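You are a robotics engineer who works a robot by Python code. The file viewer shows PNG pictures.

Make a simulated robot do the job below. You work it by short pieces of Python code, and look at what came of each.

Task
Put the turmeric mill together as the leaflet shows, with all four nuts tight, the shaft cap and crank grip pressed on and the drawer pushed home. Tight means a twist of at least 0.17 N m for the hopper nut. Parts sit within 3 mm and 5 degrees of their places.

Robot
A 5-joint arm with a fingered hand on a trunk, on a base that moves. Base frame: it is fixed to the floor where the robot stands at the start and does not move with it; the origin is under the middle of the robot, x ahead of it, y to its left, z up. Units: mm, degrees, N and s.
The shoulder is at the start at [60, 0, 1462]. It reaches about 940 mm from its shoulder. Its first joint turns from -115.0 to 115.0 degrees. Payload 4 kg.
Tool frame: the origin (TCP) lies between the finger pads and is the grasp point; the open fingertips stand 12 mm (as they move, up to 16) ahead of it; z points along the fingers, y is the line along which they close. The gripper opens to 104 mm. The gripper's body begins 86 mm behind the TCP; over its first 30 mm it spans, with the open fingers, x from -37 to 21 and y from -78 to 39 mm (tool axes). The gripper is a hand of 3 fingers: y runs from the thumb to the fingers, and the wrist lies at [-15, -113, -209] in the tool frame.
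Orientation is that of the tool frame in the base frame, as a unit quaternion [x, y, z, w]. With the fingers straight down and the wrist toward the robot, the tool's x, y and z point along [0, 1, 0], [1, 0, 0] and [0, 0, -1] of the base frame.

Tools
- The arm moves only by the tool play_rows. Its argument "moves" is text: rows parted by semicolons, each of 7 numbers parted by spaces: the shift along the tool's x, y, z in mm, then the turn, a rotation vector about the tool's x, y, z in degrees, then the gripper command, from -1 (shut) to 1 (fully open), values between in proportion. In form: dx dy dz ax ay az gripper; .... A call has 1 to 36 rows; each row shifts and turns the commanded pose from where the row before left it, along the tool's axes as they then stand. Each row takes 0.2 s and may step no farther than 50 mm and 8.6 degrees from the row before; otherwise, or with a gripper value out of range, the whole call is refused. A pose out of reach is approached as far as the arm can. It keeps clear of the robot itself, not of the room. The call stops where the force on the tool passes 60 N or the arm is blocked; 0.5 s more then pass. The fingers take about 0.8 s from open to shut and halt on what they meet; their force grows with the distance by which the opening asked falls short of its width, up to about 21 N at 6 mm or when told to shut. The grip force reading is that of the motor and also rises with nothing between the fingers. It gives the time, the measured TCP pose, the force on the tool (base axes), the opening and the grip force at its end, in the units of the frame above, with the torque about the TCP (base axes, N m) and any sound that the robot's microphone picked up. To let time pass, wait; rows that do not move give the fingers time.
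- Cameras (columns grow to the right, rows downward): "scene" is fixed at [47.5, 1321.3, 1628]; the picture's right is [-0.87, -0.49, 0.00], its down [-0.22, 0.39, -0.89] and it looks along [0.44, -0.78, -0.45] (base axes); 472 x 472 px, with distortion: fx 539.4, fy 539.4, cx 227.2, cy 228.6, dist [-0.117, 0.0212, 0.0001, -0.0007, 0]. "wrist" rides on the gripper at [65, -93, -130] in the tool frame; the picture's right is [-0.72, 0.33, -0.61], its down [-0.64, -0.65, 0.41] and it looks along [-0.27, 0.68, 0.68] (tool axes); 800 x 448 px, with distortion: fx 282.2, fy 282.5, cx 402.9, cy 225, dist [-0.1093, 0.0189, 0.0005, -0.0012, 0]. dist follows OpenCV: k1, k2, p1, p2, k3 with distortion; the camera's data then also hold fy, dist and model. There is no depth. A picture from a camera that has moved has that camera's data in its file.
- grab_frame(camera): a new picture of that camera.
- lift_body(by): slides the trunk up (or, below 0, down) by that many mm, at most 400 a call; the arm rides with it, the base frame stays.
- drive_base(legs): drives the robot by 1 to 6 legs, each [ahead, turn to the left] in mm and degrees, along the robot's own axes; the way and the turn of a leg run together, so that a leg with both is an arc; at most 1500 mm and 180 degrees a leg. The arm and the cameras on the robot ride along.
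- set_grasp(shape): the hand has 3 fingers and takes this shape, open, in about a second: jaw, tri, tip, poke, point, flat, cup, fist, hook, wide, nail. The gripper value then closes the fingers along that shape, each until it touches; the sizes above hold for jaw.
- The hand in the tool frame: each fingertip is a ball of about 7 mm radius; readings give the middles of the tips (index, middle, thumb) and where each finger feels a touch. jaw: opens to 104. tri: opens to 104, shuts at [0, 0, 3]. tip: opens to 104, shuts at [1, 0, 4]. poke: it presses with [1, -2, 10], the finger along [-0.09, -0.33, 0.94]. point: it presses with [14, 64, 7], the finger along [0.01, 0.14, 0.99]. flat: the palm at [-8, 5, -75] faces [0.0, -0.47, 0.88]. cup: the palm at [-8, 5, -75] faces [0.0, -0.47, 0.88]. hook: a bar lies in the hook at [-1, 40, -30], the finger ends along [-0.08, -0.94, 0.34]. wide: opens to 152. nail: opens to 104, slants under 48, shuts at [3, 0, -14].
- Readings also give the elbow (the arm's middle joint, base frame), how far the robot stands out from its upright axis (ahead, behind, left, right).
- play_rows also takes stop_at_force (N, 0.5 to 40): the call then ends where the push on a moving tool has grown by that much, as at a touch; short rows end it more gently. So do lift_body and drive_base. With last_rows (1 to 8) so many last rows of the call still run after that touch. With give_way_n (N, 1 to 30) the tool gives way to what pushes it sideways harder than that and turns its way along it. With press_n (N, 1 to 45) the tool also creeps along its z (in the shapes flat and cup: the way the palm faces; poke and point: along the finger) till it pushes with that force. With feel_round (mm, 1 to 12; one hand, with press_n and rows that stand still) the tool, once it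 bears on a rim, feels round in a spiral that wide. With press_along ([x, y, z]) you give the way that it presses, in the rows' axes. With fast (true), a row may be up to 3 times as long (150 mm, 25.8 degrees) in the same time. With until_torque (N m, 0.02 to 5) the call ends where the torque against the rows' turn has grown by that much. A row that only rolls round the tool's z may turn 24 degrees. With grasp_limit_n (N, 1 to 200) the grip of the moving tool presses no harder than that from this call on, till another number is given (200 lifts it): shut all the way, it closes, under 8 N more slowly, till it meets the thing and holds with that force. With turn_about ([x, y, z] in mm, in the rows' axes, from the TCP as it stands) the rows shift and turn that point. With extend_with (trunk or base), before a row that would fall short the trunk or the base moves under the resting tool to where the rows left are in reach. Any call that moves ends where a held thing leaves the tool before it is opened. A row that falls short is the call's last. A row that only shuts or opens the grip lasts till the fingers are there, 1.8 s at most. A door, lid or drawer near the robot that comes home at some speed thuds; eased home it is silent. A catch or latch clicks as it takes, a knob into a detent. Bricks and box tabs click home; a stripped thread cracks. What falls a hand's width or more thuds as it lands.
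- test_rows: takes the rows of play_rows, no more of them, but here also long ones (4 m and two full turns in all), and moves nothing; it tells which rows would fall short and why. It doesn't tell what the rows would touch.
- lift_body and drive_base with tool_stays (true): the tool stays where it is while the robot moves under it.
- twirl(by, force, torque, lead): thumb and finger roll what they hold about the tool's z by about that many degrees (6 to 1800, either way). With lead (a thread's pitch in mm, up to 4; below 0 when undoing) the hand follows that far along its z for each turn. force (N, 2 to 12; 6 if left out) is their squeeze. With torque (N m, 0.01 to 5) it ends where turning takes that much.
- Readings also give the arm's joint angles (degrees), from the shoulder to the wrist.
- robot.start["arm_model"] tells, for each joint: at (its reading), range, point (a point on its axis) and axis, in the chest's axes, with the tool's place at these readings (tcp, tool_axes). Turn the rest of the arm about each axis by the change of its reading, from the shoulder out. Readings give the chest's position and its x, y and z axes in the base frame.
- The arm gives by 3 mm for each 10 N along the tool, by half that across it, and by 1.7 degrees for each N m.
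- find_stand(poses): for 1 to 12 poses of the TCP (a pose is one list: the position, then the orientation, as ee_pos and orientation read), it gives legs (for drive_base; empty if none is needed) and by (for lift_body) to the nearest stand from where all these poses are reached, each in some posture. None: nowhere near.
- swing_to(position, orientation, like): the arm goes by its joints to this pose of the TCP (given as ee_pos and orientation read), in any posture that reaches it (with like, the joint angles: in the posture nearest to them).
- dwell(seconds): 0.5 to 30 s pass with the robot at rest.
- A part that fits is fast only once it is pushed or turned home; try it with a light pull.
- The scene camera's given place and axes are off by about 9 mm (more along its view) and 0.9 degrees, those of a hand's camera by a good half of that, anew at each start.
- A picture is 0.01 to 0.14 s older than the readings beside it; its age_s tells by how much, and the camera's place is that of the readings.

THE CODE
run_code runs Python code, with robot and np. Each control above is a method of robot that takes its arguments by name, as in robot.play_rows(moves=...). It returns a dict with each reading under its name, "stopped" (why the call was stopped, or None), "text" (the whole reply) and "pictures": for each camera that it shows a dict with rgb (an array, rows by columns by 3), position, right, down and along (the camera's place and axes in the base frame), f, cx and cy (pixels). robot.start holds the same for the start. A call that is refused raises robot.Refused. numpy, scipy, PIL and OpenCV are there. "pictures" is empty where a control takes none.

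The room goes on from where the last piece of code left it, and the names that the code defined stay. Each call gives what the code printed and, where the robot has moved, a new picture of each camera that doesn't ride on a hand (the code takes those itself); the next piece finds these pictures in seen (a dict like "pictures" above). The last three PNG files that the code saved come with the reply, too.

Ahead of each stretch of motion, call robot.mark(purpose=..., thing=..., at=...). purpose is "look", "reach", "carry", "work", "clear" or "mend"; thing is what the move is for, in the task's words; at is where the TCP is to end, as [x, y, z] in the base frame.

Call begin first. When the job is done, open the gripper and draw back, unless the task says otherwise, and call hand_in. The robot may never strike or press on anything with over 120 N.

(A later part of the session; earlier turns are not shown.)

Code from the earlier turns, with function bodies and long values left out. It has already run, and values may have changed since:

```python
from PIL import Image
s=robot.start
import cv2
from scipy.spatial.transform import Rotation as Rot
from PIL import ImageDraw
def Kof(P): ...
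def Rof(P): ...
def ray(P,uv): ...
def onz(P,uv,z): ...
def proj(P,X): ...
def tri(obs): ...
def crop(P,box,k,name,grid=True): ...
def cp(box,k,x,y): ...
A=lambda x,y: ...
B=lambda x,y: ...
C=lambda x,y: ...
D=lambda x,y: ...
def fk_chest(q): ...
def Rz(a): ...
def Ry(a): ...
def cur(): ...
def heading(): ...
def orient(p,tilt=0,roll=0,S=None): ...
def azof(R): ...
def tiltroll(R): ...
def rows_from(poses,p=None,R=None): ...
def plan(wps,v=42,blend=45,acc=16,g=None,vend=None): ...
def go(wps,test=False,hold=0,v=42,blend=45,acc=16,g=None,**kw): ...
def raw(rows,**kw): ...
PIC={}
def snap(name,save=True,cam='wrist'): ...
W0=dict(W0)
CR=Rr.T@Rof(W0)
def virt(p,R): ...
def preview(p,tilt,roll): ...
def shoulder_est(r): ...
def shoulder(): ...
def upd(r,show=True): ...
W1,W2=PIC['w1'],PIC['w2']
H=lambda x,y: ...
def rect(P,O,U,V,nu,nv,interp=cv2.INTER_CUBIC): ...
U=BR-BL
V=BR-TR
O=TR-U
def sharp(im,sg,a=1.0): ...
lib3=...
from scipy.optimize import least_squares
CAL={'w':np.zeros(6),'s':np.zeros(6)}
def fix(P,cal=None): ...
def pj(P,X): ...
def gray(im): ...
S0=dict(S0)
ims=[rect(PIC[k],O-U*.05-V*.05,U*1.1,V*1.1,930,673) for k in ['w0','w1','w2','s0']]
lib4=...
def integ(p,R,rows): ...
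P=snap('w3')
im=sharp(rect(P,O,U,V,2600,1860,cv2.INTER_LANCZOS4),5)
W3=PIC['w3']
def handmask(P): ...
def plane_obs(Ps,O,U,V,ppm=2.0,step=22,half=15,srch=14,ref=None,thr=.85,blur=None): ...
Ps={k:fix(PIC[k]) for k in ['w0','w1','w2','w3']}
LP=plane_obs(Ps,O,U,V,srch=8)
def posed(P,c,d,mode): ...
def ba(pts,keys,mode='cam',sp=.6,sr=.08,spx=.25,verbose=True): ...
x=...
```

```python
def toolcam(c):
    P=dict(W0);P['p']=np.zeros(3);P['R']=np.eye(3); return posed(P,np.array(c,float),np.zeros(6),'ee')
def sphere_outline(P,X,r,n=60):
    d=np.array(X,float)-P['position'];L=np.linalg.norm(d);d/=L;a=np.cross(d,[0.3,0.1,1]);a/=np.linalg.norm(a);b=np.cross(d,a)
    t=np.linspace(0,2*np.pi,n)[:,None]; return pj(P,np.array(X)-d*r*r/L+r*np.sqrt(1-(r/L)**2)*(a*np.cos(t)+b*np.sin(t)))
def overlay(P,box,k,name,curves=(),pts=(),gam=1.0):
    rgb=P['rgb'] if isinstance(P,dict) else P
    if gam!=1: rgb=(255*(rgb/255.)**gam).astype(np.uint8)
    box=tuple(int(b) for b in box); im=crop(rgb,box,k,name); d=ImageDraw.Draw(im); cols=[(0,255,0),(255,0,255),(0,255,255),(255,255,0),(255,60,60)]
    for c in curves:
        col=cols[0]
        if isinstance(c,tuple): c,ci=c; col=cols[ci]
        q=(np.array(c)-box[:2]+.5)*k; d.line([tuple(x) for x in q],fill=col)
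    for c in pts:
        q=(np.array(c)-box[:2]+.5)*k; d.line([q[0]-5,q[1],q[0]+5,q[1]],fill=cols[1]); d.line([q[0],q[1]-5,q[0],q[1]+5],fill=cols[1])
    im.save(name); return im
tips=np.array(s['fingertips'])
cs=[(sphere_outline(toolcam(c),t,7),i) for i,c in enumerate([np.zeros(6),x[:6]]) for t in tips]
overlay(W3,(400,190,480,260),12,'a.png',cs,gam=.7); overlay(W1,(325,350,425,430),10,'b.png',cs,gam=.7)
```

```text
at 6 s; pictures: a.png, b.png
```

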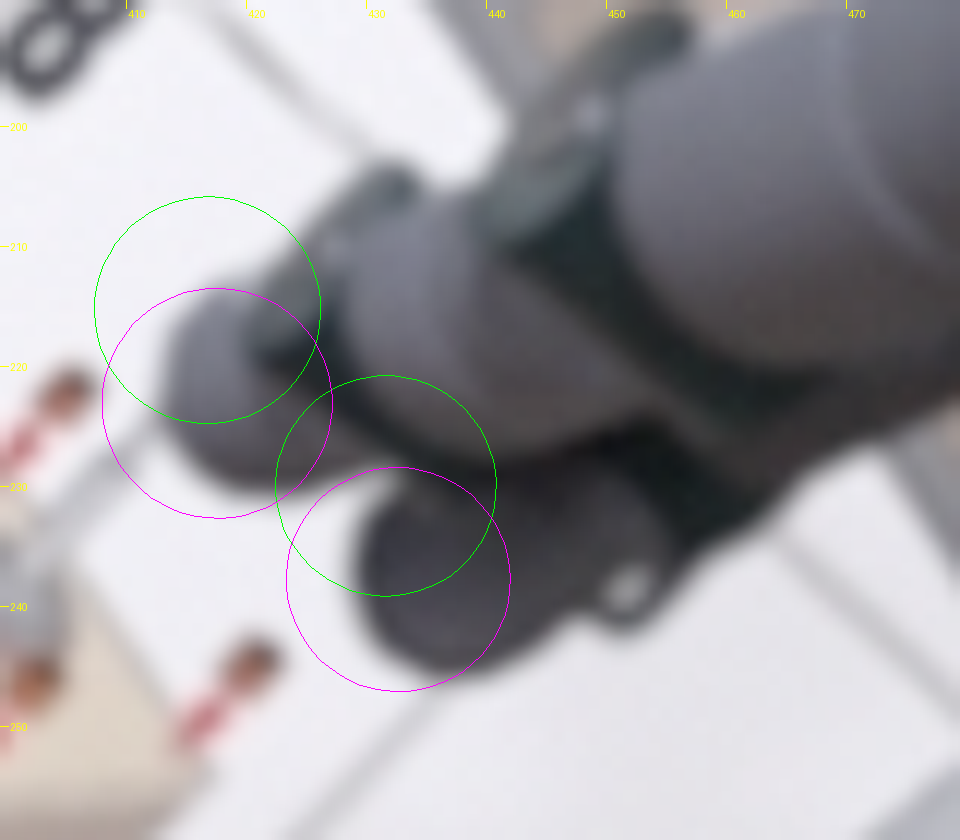

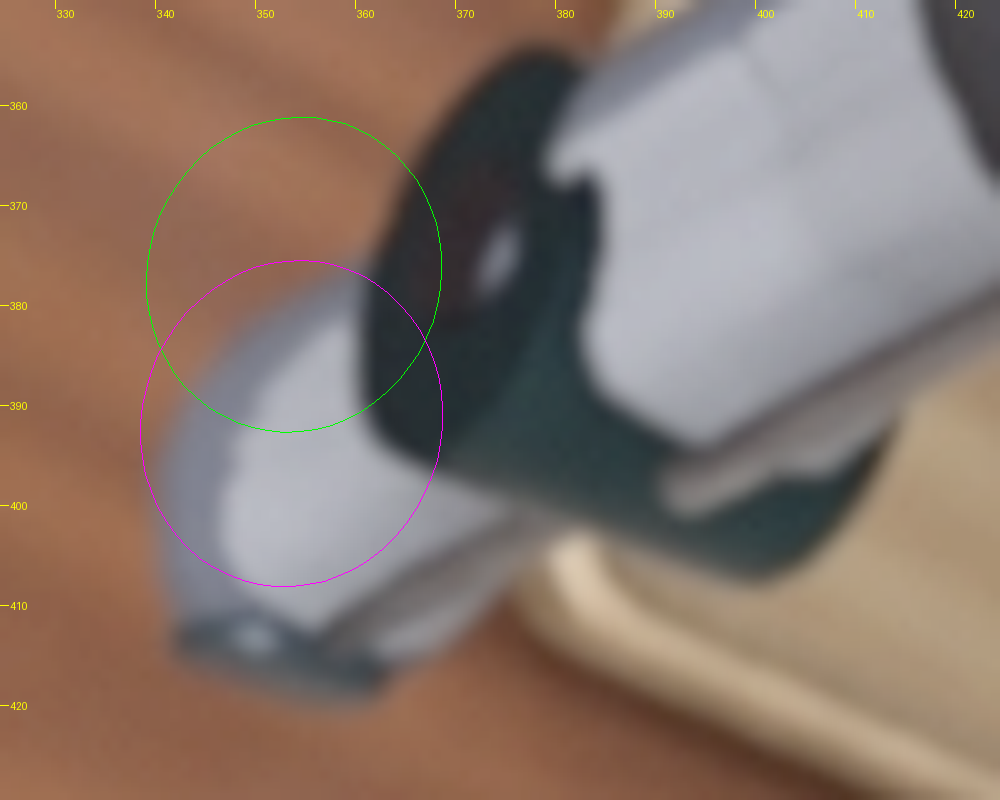

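```python
lib5=r'''
def posed(P,c,d,mode='mix'):
    Q=dict(P)
    if 'pos0' not in Q: Q['pos0']=np.array(P['position'],float); Q['M0']=Rof(P)
    pos,M=Q['pos0'],Q['M0']
    if P['cam']=='wrist' and mode!='cam':
        p2,M2=P['p']+P['R']@np.array([65,-93,-130.]),P['R']@CR
        if mode=='ee': pos,M=p2,M2
        else: pos=(pos+p2)/2; M=M@Rot.from_rotvec(Rot.from_matrix(M.T@M2).as_rotvec()/2).as_matrix()
    pos=pos+M@c[:3]+d[:3]; M=Rot.from_rotvec(np.radians(d[3:])).as_matrix()@M@Rot.from_rotvec(np.radians(c[3:])).as_matrix()
    Q['position']=pos; Q['right'],Q['down'],Q['along']=M.T; return Q
DP={}
def cam(k):
    P=PIC[k]; return posed(P,CAL['w' if P['cam']=='wrist' else 's'],DP.get(k,np.zeros(6)))
def toolcam(c=None):
    P=dict(PIC['w0']);P['p']=np.zeros(3);P['R']=np.eye(3); return posed(P,CAL['w'] if c is None else np.array(c,float),np.zeros(6),'ee')
TOBS=[(np.array([5.7,58.2,2.8]),(422.0,221.8),1.5),(np.array([-11.2,58.7,3.9]),(437.7,237.3),1.5),(np.array([0.1,-58.8,1.9]),(356,397),3.5)]
def ba(pts,keys,sp=.45,sr=.05,spx=.15,verbose=True,store=True):
    by={k:(np.array([i for i,q in enumerate(pts) if k in q[1]],int),np.array([q[1][k] for q in pts if k in q[1]])) for k in keys}
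    by={k:v for k,v in by.items() if len(v[0])}
    sg=np.array([q[2] if len(q)>2 else spx for q in pts])
    def cams(x): return {k:posed(PIC[k],x[:6] if PIC[k]['cam']=='wrist' else x[6:12],x[12+6*i:18+6*i]*(PIC[k]['cam']=='wrist')) for i,k in enumerate(keys)}
    X0=np.array([q[0] for q in pts],float)
    UN={k:np.c_[cv2.undistortPointsIter(uv[:,None].astype(float),Kof(PIC[k]),np.array(PIC[k]['dist']),None,None,(3,100,1e-9))[:,0],np.ones(len(uv))] for k,(ix,uv) in by.items()}
    def solveX(Cs):
        A_=np.zeros((len(pts),3,3));b_=np.zeros((len(pts),3))
        for k,(ix,uv) in by.items():
            P=Cs[k]; d=UN[k]@np.array([P['right'],P['down'],P['along']]); d/=np.linalg.norm(d,axis=1)[:,None]
            w=(P['f']/np.linalg.norm(X0[ix]-P['position'],axis=1))**2
            Mx=(np.eye(3)-d[:,:,None]*d[:,None,:])*w[:,None,None]; A_[ix]+=Mx; b_[ix]+=Mx@P['position']
        return np.linalg.solve(A_+1e-7*np.eye(3),(b_+1e-7*X0)[...,None])[...,0]
    def f(x,full=False):
        Cs=cams(x); X=solveX(Cs); e={k:(pj(Cs[k],X[ix])-uv) for k,(ix,uv) in by.items()}
        if full: return Cs,X,e
        r=np.concatenate([(v/sg[by[k][0]][:,None]).ravel() for k,v in e.items()]); r=np.sign(r)*np.sqrt(4*np.log1p(r*r/4))
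        Tc=toolcam(x[:6]); t=np.concatenate([(pj(Tc,X_)-uv)/s_ for X_,uv,s_ in TOBS])
        return np.concatenate([r,t,x[:3]/3.5,x[3:6]/.35,x[6:9]/7,x[9:12]/.6,x[12:]/np.tile([sp]*3+[sr]*3,len(keys))])
    x0=np.concatenate([CAL['w'],CAL['s']]+[DP.get(k,np.zeros(6)) for k in keys])
    sol=least_squares(f,x0,x_scale=np.array(([1]*3+[.2]*3)*(2+len(keys))),max_nfev=30)
    Cs,X,e=f(sol.x,True); cov=np.linalg.inv(sol.jac.T@sol.jac)
    if verbose:
        print('cost %.1f'%sol.cost,'w',np.round(sol.x[:6],2).tolist(),'sd',np.round(np.sqrt(np.diag(cov))[:6],2).tolist(),'s',np.round(sol.x[6:12],2).tolist())
        for i,k in enumerate(keys):
            if k in e: print('  ',k,len(e[k]),'med px %.2f'%np.median(np.linalg.norm(e[k],axis=1)),np.round(sol.x[12+6*i:18+6*i],2).tolist())
    if store:
        CAL['w'],CAL['s']=sol.x[:6].copy(),sol.x[6:12].copy()
        for i,k in enumerate(keys): DP[k]=sol.x[12+6*i:18+6*i].copy()
    return X
'''
exec(lib5); open('lib5.py','w').write(lib5)
WK=['w0','w1','w2','w3']
X=ba(LP,WK)
def leafplane():
    c=[tri([(cam(k),uv) for k,uv in ob])[0] for ob in ([('w0',C(815,860)),('w1',H(792,481)),('w2',H(742,738))],[('w0',C(1105,450)),('w1',H(1029,171)),('w2',H(1035,225))],[('w0',C(95,292)),('w1',H(278,128)),('w3',H(489,522))])]
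    return c
BR,TR,BL=leafplane(); print(BR,TR,BL); U=BR-BL;V=BR-TR;O=TR-U
# coarse scene fit from corners
obs=[(BR,A(322,478)),(TR,D(591,397)),(BL,B(1018,198)),(O,D(335,526))]
sol=least_squares(lambda c:np.concatenate([np.concatenate([pj(posed(S0,c,np.zeros(6)),X_)-uv for X_,uv in obs])/.5,c[:3]/7,c[3:]/.6]),np.zeros(6)); CAL['s']=sol.x; print(sol.x,sol.fun)
LP=plane_obs({k:cam(k) for k in WK+['s0']},O,U,V,srch=6,thr=.8); X=ba(LP,WK+['s0'])
crop(W1,(60,100,370,380),4,'a.png'); crop(W3,(0,30,320,280),4,'b.png')
```

```text
cost 43.5 w [-2.6, -4.33, 6.44, 0.28, -0.14, -0.06] sd [0.75, 0.74, 1.37, 0.09, 0.11, 0.1] s [0.0, 0.0, -0.0, 0.0, -0.0, 0.0]
   w0 157 med px 0.04 [-0.16, 0.09, 0.09, 0.03, 0.01, 0.02]
   w1 152 med px 0.04 [0.38, 0.13, -0.13, -0.04, -0.0, -0.01]
   w2 138 med px 0.03 [-0.18, -0.3, -0.05, 0.01, -0.01, 0.0]
   w3 39 med px 0.01 [-0.04, 0.09, 0.09, 0.0, -0.0, 0.01]
[755.5 -24.6 927. ] [ 903.5  -13.4 1186.5] [730.4 395.5 924.3]
[-1.9  3.8 -3.1  1.1  0.3 -0.5] [ 0.3 -0.9  0.1 -0.4 -0.6  0.5  0.2  0.6 -0.3  0.5 -0.4  1.9  0.4 -0.8]
cost 204.8 w [-2.66, -4.21, 6.83, 0.29, -0.15, -0.07] sd [0.71, 0.72, 1.33, 0.08, 0.1, 0.09] s [-7.21, -2.36, -4.23, 0.92, 0.48, -0.68]
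   w0 190 med px 0.05 [-0.15, 0.09, 0.12, 0.03, 0.02, 0.01]
   w1 159 med px 0.05 [0.48, 0.09, -0.16, -0.04, -0.0, -0.01]
   w2 140 med px 0.05 [-0.16, -0.28, -0.17, 0.02, -0.02, -0.0]
   w3 61 med px 0.04 [-0.18, 0.09, 0.17, -0.02, -0.01, 0.02]
   s0 187 med px 0.08 [0.0, 0.0, 0.0, 0.0, 0.0, 0.0]
at 6 s; pictures: a.png, b.png
```

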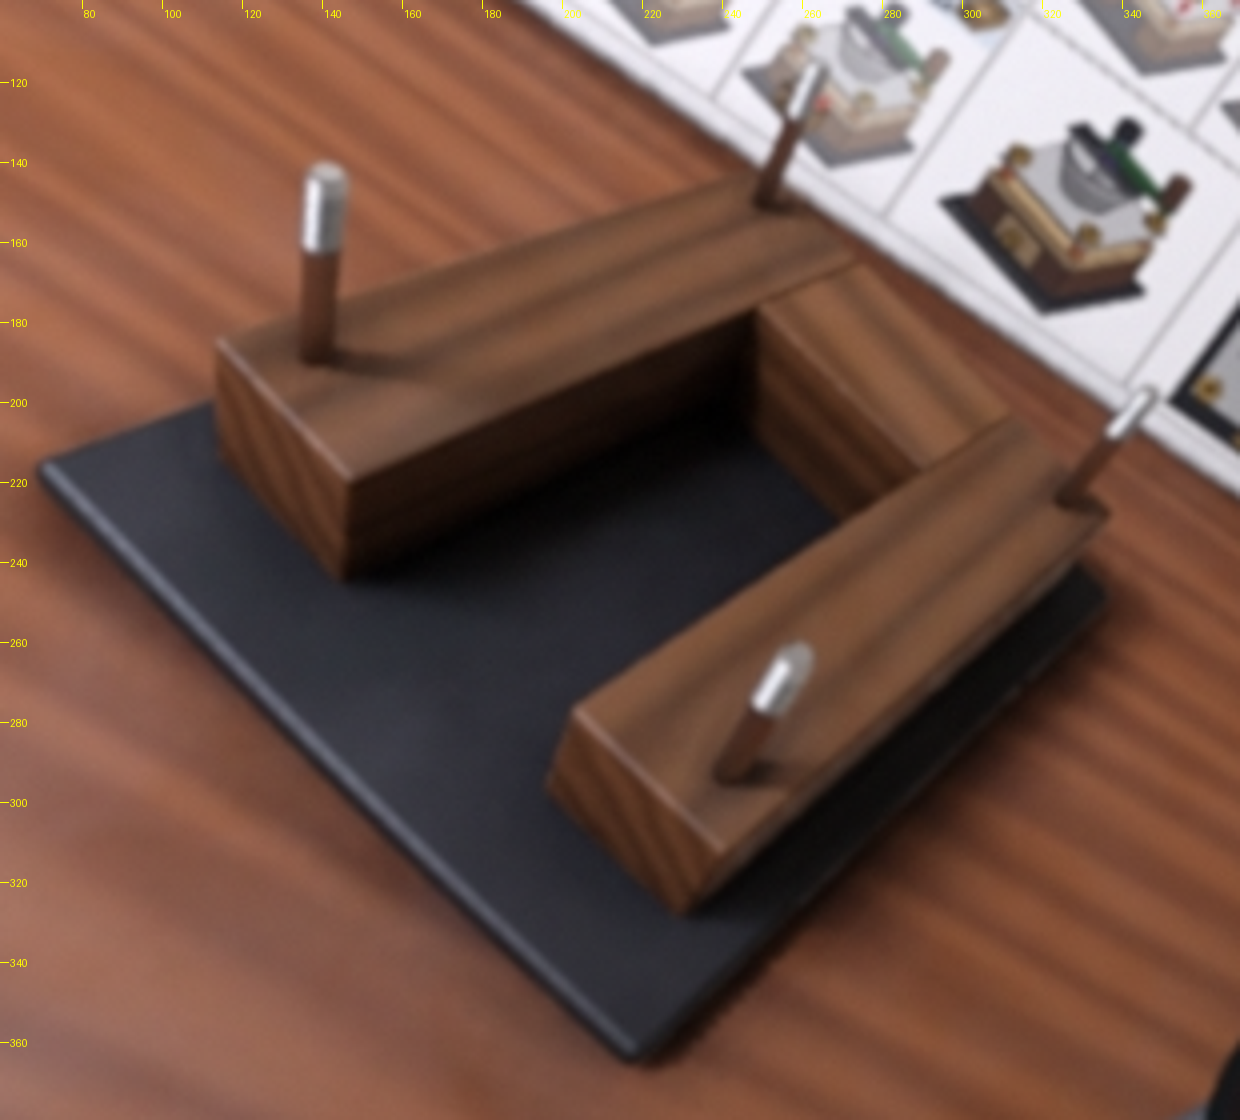

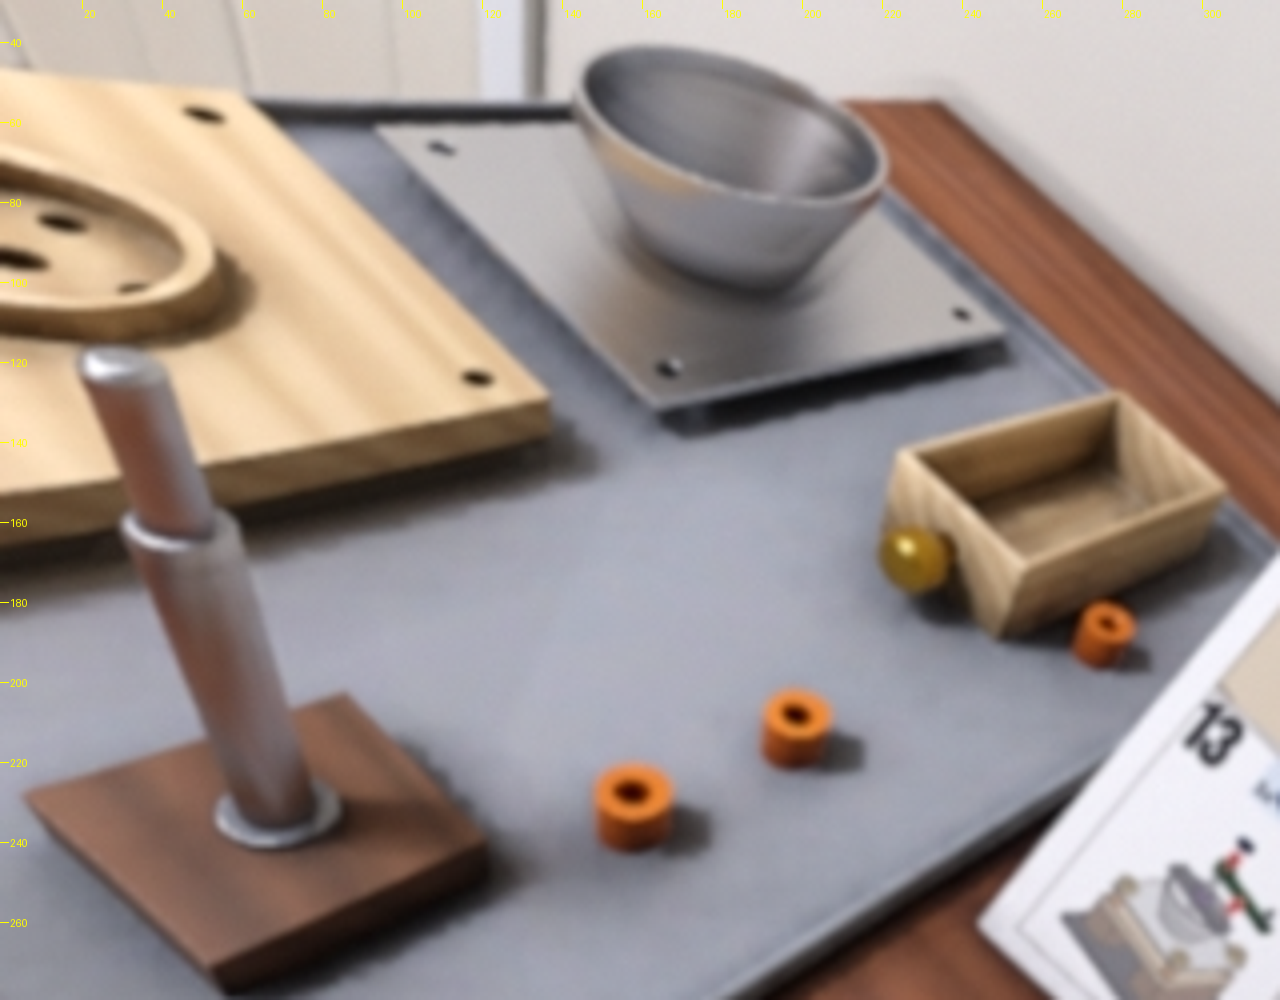

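```python
E=lambda x,y: cp((60,100),4,x,y); F=lambda x,y: cp((0,30),4,x,y)
MP={'FLb':{'s0':A(508,755),'w0':C(283,470),'w1':E(318,356)},'FLt':{'s0':A(514,614),'w0':C(365,343),'w1':E(327,174)},
'FRb':{'s0':A(720,631),'w0':C(555,735),'w1':E(731,772)},'FRt':{'s0':A(729,500),'w0':C(655,600),'w1':E(797,656)},
'BLb':{'s0':A(234,639),'w0':C(472,505),'w1':E(767,200),'w2':H(97,682)},'BLt':{'s0':A(238,502),'w0':C(537,412),'w1':E(815,67),'w2':H(50,604)},
'BRb':{'s0':A(450,533),'w1':E(1068,497)},'BRt':{'s0':A(460,398),'w1':E(1149,393),'w3':H(800,855)},
'wl_in_top':{'s0':A(587,737),'w0':C(315,535),'w1':E(353,480)},'wl_out_top':{'s0':A(510,770),'w0':C(228,455),'w1':E(217,341)},'wl_in_bot':{'w0':C(250,632),'w1':E(345,583)},
'wr_in_top':{'w0':C(468,675),'w1':E(575,710)},'wr_out_top':{'s0':A(756,640),'w0':C(558,768),'w1':E(724,851)},'wr_out_bot':{'w0':C(492,857),'w1':E(683,917)},
'back_in_l':{'w0':C(478,552),'w1':E(756,307),'w2':H(57,840)},
'plFL':{'s0':A(540,938),'w0':C(62,528),'w1':E(40,466)},'plFR':{'s0':A(838,755),'w0':C(472,922),'w1':E(632,1056)},
'dk_a':{'s0':B(728,405),'w3':F(477,377)},'dk_d':{'s0':B(524,583),'w3':F(204,114)},'dk_ca':{'s0':B(725,380),'w3':F(552,398)},'dk_c':{'s0':B(767,539),'w3':F(12,260)},
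'hp_h2':{'s0':B(609,386),'w3':F(669,368)},'hp_h3':{'s0':B(402,561),'w3':F(441,148)},
'sh_top':{'s0':B(1098,89),'w3':F(121,362)},'sh_step':{'s0':B(1098,167),'w3':F(178,523)},'sh_col':{'s0':B(1104,352),'w3':F(279,810)},
'sp1':{'s0':B(922,247),'w3':F(796,713)},'sp2':{'s0':B(1020,276),'w3':F(633,791)},'sp3':{'s0':B(1228,270),'w3':H(215,608)},
'knob':{'s0':B(744,241),'w3':F(914,560)},'dr_fl':{'s0':B(678,228),'w3':F(901,452)},'dr_fr':{'s0':B(760,163),'w3':F(1026,572)},'dr_bl':{'s0':B(473,174),'w3':F(1120,391)},'dr_br':{'s0':B(566,108),'w3':F(1227,487)},
'blk':{'s0':B(1017,371),'w3':F(346,693)},'blk2':{'s0':B(1130,402),'w3':F(22,798)},'blk3':{'s0':B(1194,343),'w3':F(222,965)}}
XP={}
for k,o in MP.items():
    XP[k],e=tri([(cam(c),uv) for c,uv in o.items()]); print(k,XP[k],e)
```

```text
FLb [558.5 219.4 973.4] [0.9, 1.3, 0.7]
FLt [ 558.4  219.5 1021.7] [1.1, 0.9, 0.2]
FRb [534.  105.4 973.2] [0.2, 0.3, 0.1]
FRt [ 533.1  106.9 1023.5] [0.5, 0.6, 0.9]
BLb [672.2 194.8 974.2] [0.8, 0.8, 0.6, 0.9]
BLt [ 671.6  195.  1021.6] [2.6, 1.6, 1.6, 0.5]
BRb [648.8  81.3 972.6] [0.7, 0.7]
BRt [ 657.8  123.2 1016.1] [35.3, 41.5, 68.6]
wl_in_top [541.8 195.2 971.7] [0.5, 0.7, 0.4]
wl_out_top [550.3 231.8 972.2] [2.7, 1.9, 1.1]
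wl_in_bot [541.8 195.5 933.5] [0.7, 0.7]
wr_in_top [528.3 135.  972.5] [0.0, 0.0]
wr_out_top [522.8  98.1 969.6] [0.8, 0.4, 1.0]
wr_out_bot [519.9  97.  935.6] [0.1, 0.1]
back_in_l [640.7 174.1 970.4] [1.1, 0.5, 0.9]
plFL [529.1 252.2 929.2] [0.7, 0.9, 0.3]
plFR [493.8  89.4 929.3] [0.1, 0.3, 0.2]
dk_a [714.5 598.7 950.5] [0.1, 0.1]
dk_d [707.6 714.2 950.2] [0.1, 0.1]
dk_ca [726.6 586.3 950.1] [0.7, 0.7]
dk_c [653.1 652.8 949.9] [0.2, 0.2]
hp_h2 [769.1 601.9 940.8] [0.0, 0.0]
hp_h3 [761.6 717.8 939.9] [0.1, 0.1]
sh_top [ 623.1  491.  1056. ] [0.4, 0.4]
sh_step [ 623.2  491.9 1023.8] [0.3, 0.3]
sh_col [623.2 491.3 942.7] [0.2, 0.2]
sp1 [724.4 467.1 942.5] [0.4, 0.4]
sp2 [679.8 464.  942.2] [0.3, 0.3]
sp3 [612.6 419.  942.3] [0.2, 0.2]
knob [785.8 501.6 943.9] [0.4, 0.4]
dr_fl [795.9 528.2 961.6] [0.4, 0.4]
dr_fr [800.  472.5 960.7] [0.0, 0.0]
dr_bl [895.2 536.9 959.5] [0.5, 0.5]
dr_br [896.9 479.7 961.3] [0.7, 0.7]
blk [646.  516.1 941. ] [0.6, 0.6]
blk2 [597.2 512.3 941.7] [0.5, 0.5]
blk3 [601.1 464.4 939. ] [0.8, 0.8]
at 6 s; pictures: none, as the robot has not moved
```

```python
for k,uv in [('w1',H(0,785)),('w1',H(330,890)),('s0',D(635,1298)),('s0',D(1078,590)),('s0',D(860,950))]: print(onz(cam(k),uv,923))
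for uv in [D(1005,1195),D(1416,1285)]: print('wall',onz(cam('s0'),uv,0))
robot.mark(purpose='reach',thing='wooden deck plate',at=[653,653,960])
r=upd(robot.drive_base(legs=[[119,95],[208,0]],tool_stays=True)); print(r['text'])
```

```text
[430.9 180.7 923. ]
[435.8  87.8 923. ]
[392.2 757.1 923. ]
[ 491.  -415.7  923. ]
[421.1 376.3 923. ]
wall [ 475.4 -410.     0. ]
wall [ -81.6 -511.6    0. ]
t 10.1 p [ 692.   270.2 1103.8] az/tilt/roll 20.3 10.1 9.4 F [-0.5, -0.6, -0.2] T [0.01, 0.03, -0.02] w 103.7 gf 0.2 | stopped: None
    cut short: leg 1
time_s: 10.1
ee_pos: [692.0, 270.2, 1103.8]
orientation: [0.617, 0.78, 0.103, 0.005]
wrist_force: [-0.5, -0.6, -0.2]
torque: [0.01, 0.03, -0.02]
width: 103.7
grasp_force: 0.2
shape: jaw
fingertips: [[5.7, 58.2, 2.8], [-11.2, 58.7, 3.9], [0.1, -58.8, 1.9]]
joint angles: [-2.7, 62.1, 0.0, 91.1, 0.0, -20.3, 9.4]
elbow: [374.9, 129.7, 1586.9]
trunk travel left (down, up): [-975.0, 15.0]
robot x, y, heading: [22.6, 6.2, 17.7]
stands out: [791.0, 286.0, 326.0, 326.0]
chest position: [21.1, 3.5, 1461.8]
chest axes: [[0.9531, 0.3028, 0.0], [-0.3028, 0.9531, 0.0], [0.0, 0.0, 1.0]]
cut short: leg 1
at 10 s; pictures: scene
```

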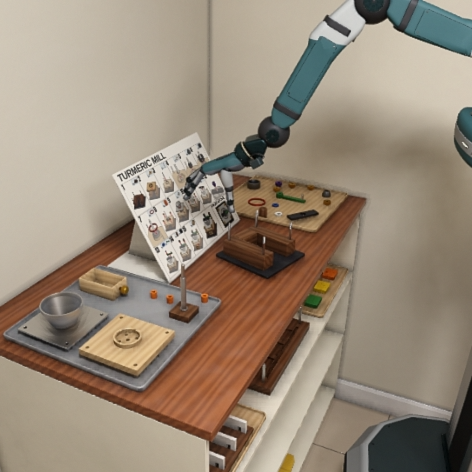

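```python
r=upd(robot.drive_base(legs=[[97,77.3],[208,0]])); print(r['robot x, y, heading'],r['chest position'],shoulder(),heading())
P=snap('w4')
```

```text
t 15.7 p [ -64.3  996.8 1104.5] az/tilt/roll 98.1 10.1 9.4 F [1.1, 0.2, -0.5] T [0.03, -0.01, 0.0] w 103.7 gf 0.1 | stopped: None
[53.7, 284.3, 95.2] [52.2, 285.4, 1462.0] [  47.1  345.1 1461.6] 95.23281629614192
at 16 s; pictures: scene, w4.png
```

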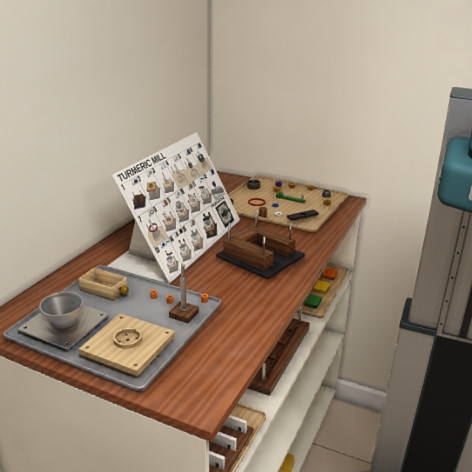

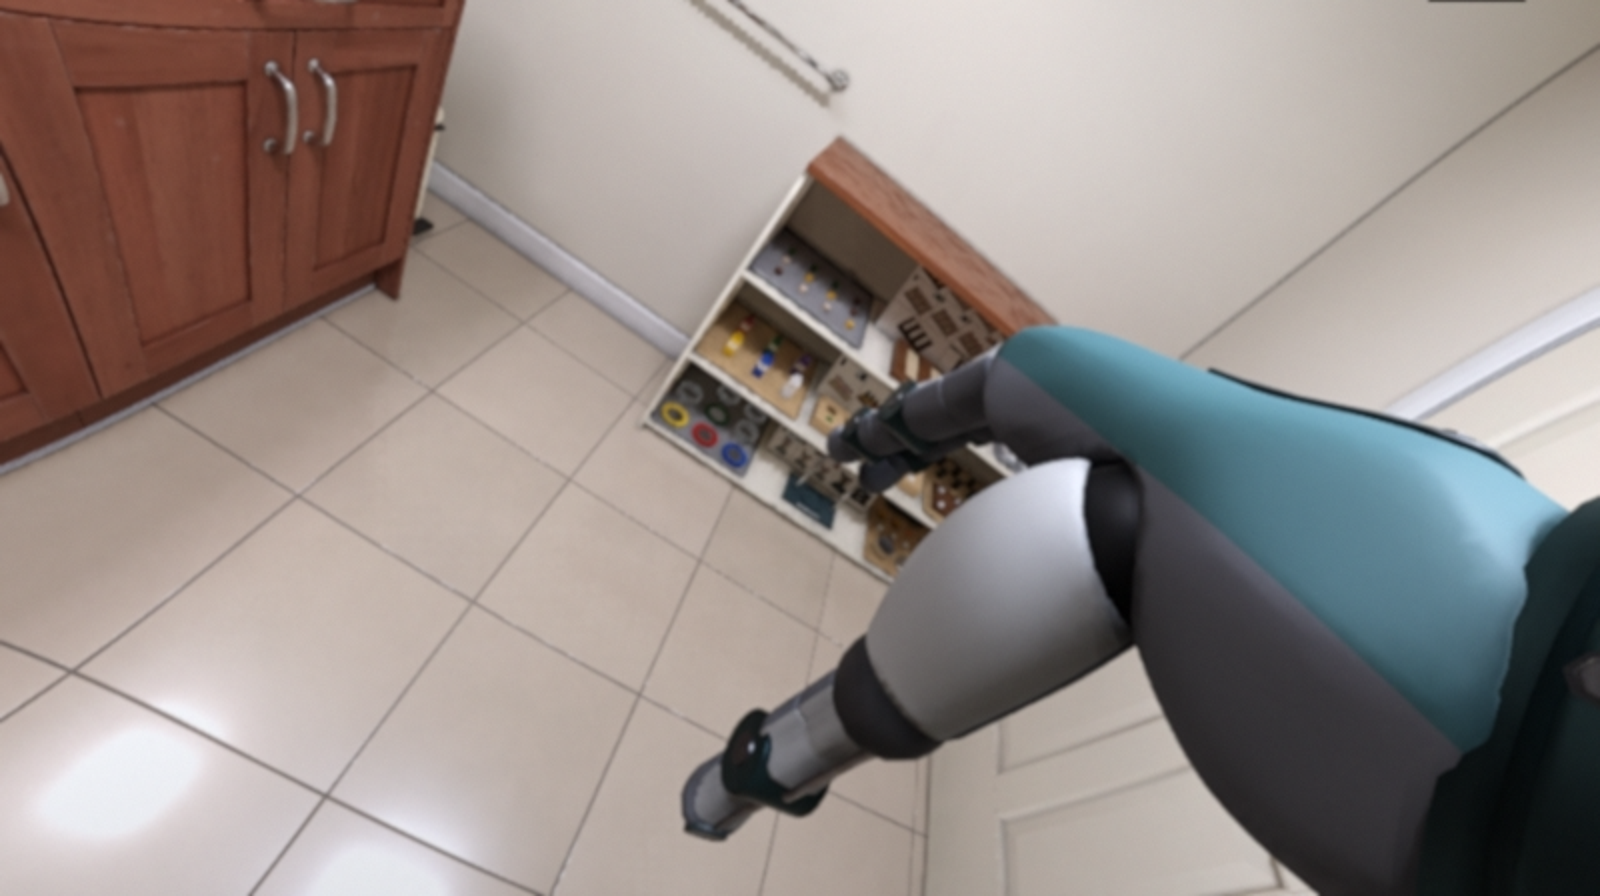

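```python
robot.mark(purpose='reach',thing='wooden deck plate',at=[653,653,957])
r=go([(560,690,1075,0,0,.6),(645,652,1015,0,0,.6)],v=48,blend=80)
P=snap('w5'); print(r['fingertips'])
```

```text
t 20.2 p [ 644.2  650.3 1015.2] az/tilt/roll 25.8 -0.0 -0.0 F [0.6, 0.3, 0.9] T [0.0, 0.01, 0.01] w 81.9 gf 0.1 | stopped: None
    joints allow a turn about the tool's z of: [0.0, 0.0]
[[6.1, 48.4, 3.4], [-11.2, 49.3, 4.6], [-0.4, -50.0, 4.6]]
at 20 s; pictures: scene, w5.png
```

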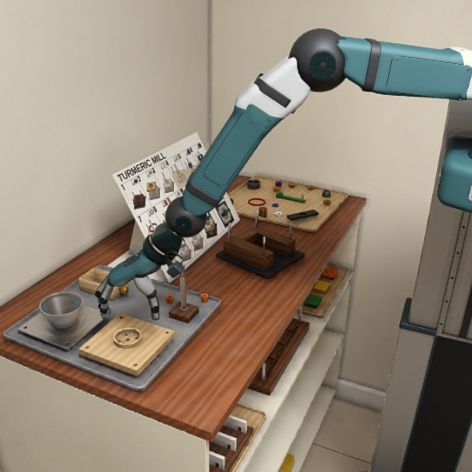

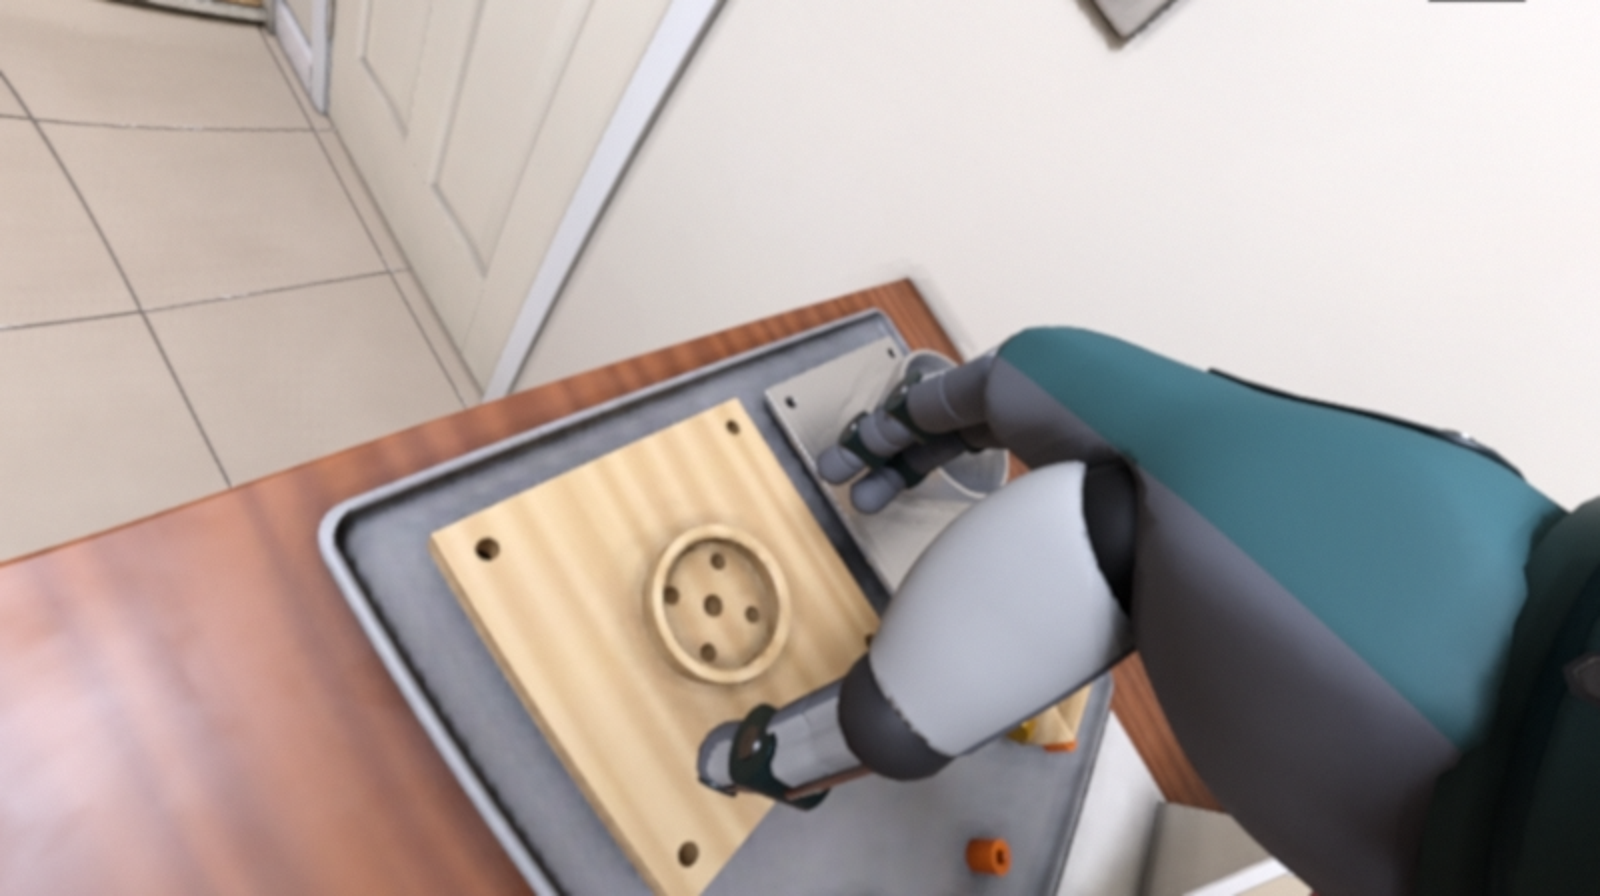

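```python
lib6=r'''
def topview(P,c,z,half,ppm,name=None,circles=(),gam=1.0,marks=()):
    """view from above on plane z: up=+x, left=+y"""
    n=int(2*half*ppm); im=rect(P,np.array([c[0]+half,c[1]+half,z]),np.array([0,-2*half,0.]),np.array([-2*half,0,0.]),n,n)
    if gam!=1: im=(255*(im/255.)**gam).astype(np.uint8)
    im=Image.fromarray(im); d=ImageDraw.Draw(im); st=10 if half<=90 else 20
    if half<=25: st=5
    for v in range(int((c[1]-half)//st+1)*st,int(c[1]+half),st):
        u=(c[1]+half-v)*ppm; d.line([u,0,u,8],fill=(255,255,0)); d.text((u+2,8),str(v),fill=(255,255,0))
    for v in range(int((c[0]-half)//st+1)*st,int(c[0]+half),st):
        u=(c[0]+half-v)*ppm; d.line([0,u,8,u],fill=(255,255,0)); d.text((10,u-5),str(v),fill=(255,255,0))
    for x,y,r in circles:
        u,v=(c[1]+half-y)*ppm,(c[0]+half-x)*ppm; d.ellipse([u-r*ppm,v-r*ppm,u+r*ppm,v+r*ppm],outline=(0,255,0))
    if name: im.save(name)
    return im
def circ(c,r,z=None,n=48,R=np.eye(3)):
    t=np.linspace(0,2*np.pi,n); c=np.array([c[0],c[1],c[2] if z is None else z],float)
    return c+(np.c_[np.cos(t),np.sin(t),0*t]*r)@R.T
def samp(img,uv):
    from scipy.ndimage import map_coordinates
    if img.ndim==2: return map_coordinates(img,[uv[...,1],uv[...,0]],order=3,mode='nearest',prefilter=False)
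    return np.stack([samp(img[...,i],uv) for i in range(img.shape[2])],-1)
def fitcircle(P,c,z,r,ch=None,sign=0,rng=2.5,arc=None,fixr=False,R=np.eye(3),n=72,it=3):
    """edge fit of a circle in plane z; sign>0: brighter outside. returns x,y,r,rms,count"""
    img=P['rgb'].astype(np.float32); img=img@np.array([.3,.5,.2] if ch is None else ch,np.float32)
    from scipy.ndimage import spline_filter
    img=spline_filter(img); c=np.array([c[0],c[1],z],float)
    t=np.radians(np.linspace(0,360,n,endpoint=False) if arc is None else np.concatenate([np.linspace(a,b,max(4,int(n*(b-a)/360))) for a,b in arc]))
    dirs=np.c_[np.cos(t),np.sin(t),0*t]@R.T
    for _ in range(it):
        s_=np.linspace(-rng,rng,41); prof=samp(img,pj(P,c+dirs[:,None]*(r+s_)[None,:,None])); g=np.gradient(prof,axis=1)
        g=np.abs(g) if sign==0 else g*sign; i=g.argmax(1); w=g.max(1); ok=(i>0)&(i<40)&(w>.25*np.median(w))&(w>0)
        e=r+s_[i]; pts=dirs[ok]*e[ok,None]@R
        f=lambda x:np.linalg.norm(pts[:,:2]-x[:2],axis=1)-(r if fixr else x[2])
        sol=least_squares(f,[0,0,r],loss='cauchy',f_scale=.2); c=c+R@np.array([*sol.x[:2],0]); r=r if fixr else sol.x[2]; rng=max(rng*.75,1.2)
    return np.array([c[0],c[1],r,np.median(np.abs(sol.fun)),ok.sum()])
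'''
exec(lib6); open('lib6.py','w').write(lib6)
np.set_printoptions(precision=2)
P=cam('w5')
hs=[onz(P,H(*u),950) for u in [(487,548),(733,428),(688,853),(713,604)]]
hs=[fitcircle(P,h,950,3.7,sign=1) for h in hs]; print(np.array(hs))
for z in (956,958,960,962): print(z,fitcircle(P,(653,653),z,29,sign=-1,rng=2.0),fitcircle(P,(653,653),z,25,sign=1,rng=2.0))
topview(P,(653,653),950,85,6,'a.png',[h[:3] for h in hs]); 
overlay(P,(310,250,410,355),9,'b.png',[pj(P,circ(hs[3],29,950)),(pj(P,circ(hs[3],29,958)),1)])
Pw=cam('w3'); overlay(Pw,(0,50,90,130),12,'c.png',[pj(Pw,circ(XP['dk_c'],29,950)),(pj(Pw,circ(XP['dk_c'],29,958)),1)])
```

```text
[[591.49 708.77   3.5    0.07  72.  ]
 [707.39 716.05   3.25   0.07  72.  ]
 [598.74 592.74   3.51   0.06  72.  ]
 [653.05 654.45   4.1    0.07  72.  ]]
956 [655.68 653.95  29.79   0.06  68.  ] [654.53 654.03  25.11   0.11  71.  ]
958 [654.38 654.17  29.46   0.06  68.  ] [653.25 654.26  24.84   0.11  71.  ]
960 [653.09 654.39  29.14   0.06  68.  ] [651.97 654.47  24.57   0.11  71.  ]
962 [651.79 654.62  28.82   0.06  68.  ] [650.68 654.7   24.29   0.11  71.  ]
at 20 s; pictures: a.png, b.png, c.png
```

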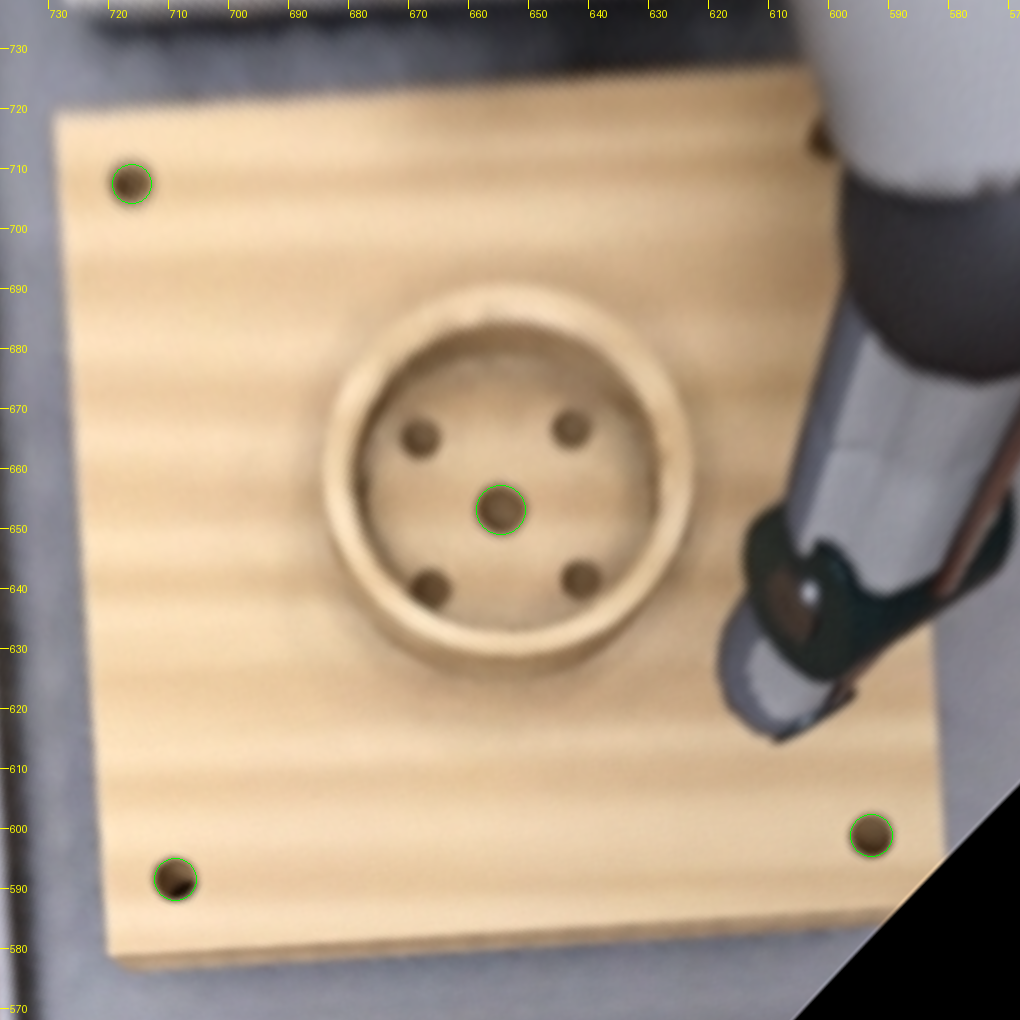

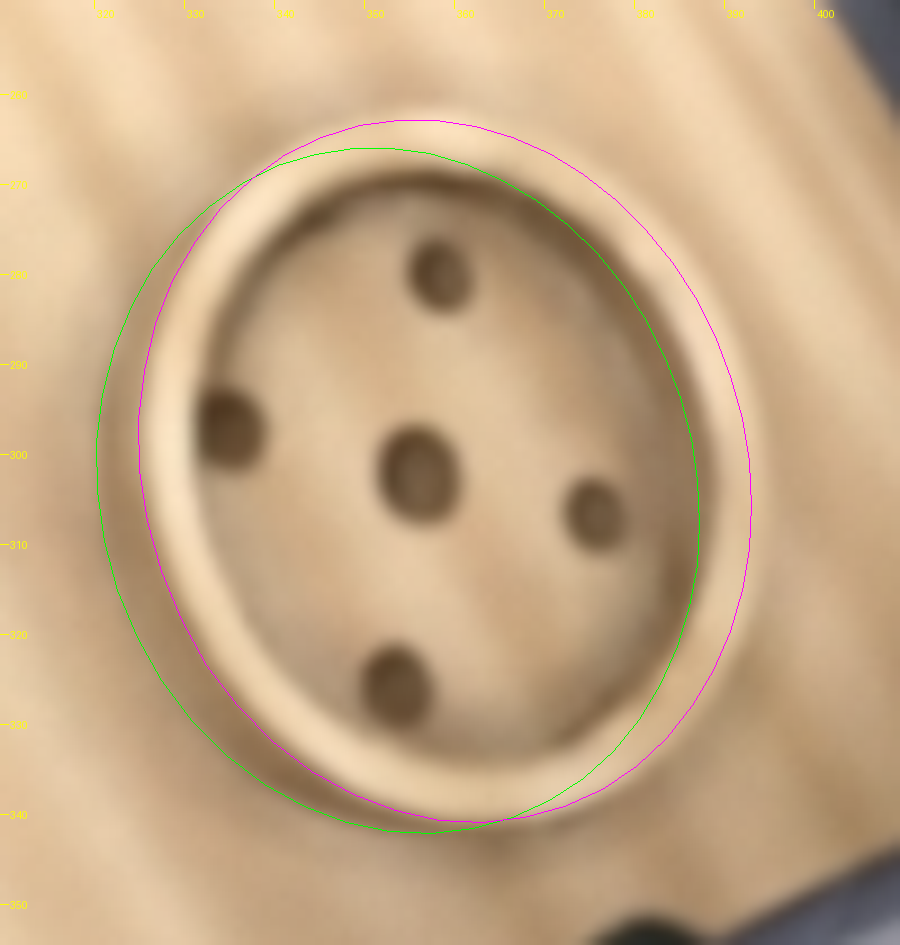

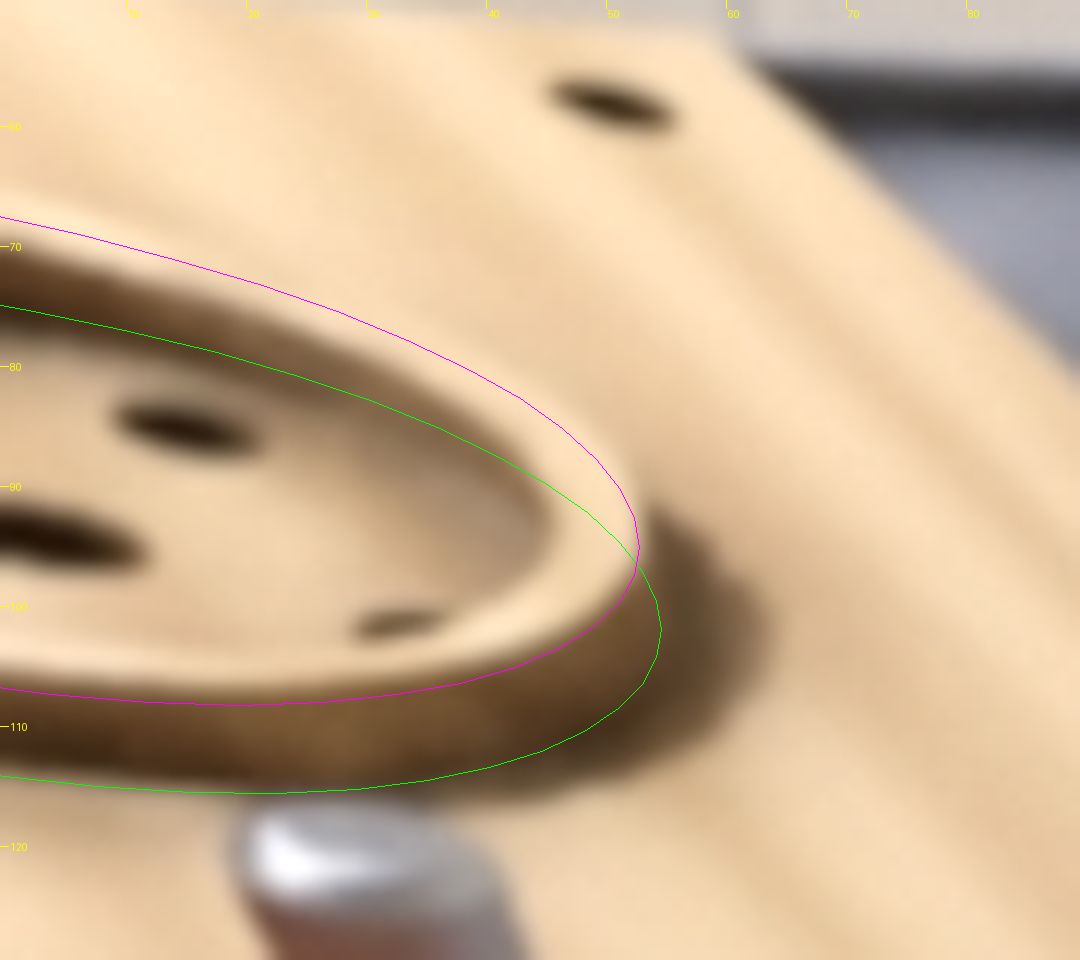

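```python
def tcp_for(c,z,off=(0,0),tilt=0,roll=0):
    """TCP such that point c lies at tool (x,y)=off"""
    p=np.array([c[0],c[1],z],float)
    for _ in range(3):
        R=orient(p,tilt,roll); d=R@np.array([off[0],off[1],0]); p=np.array([c[0]-d[0],c[1]-d[1],z])
    return p
t=tcp_for((653.05,654.4),967,(-1.5,0)); print(t)
r=go([(t[0],t[1],985),t],v=25,blend=12)
r=raw([[0,0,1.5,0,0,0,.6]]*7,stop_at_force=3)
print(r['fingertips']); P=snap('w6')
```

```text
[652.4  655.75 967.  ]
t 21.3 p [651.9 654.8 966.2] az/tilt/roll 26.0 0.0 0.3 F [-0.1, 0.3, 0.5] T [0.02, 0.02, -0.02] w 81.9 gf 0.1 | stopped: None
    joints allow a turn about the tool's z of: [0.0, 0.0]
t 23.1 p [651.  655.8 961.6] az/tilt/roll 25.9 0.1 0.1 F [-0.4, 0.4, 1.2] T [0.05, -0.07, 0.05] w 81.6 gf 0.0 | stopped: stopped in row 6: the force on the tool changed by as much as was asked; the commanded pose now lies on the row's line, as far along as the tool got
    touch: [-, [-9.8, 49.7, 11.4], -]
    joints allow a turn about the tool's z of: [0.0, 0.0]
    stopped in row 6: the force on the tool changed by as much as was asked; the commanded pose now lies on the row's line, as far along as the tool got
[[6.1, 48.4, 3.4], [-11.2, 49.3, 4.6], [-0.4, -50.0, 4.6]]
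at 23 s; pictures: scene, w6.png
```

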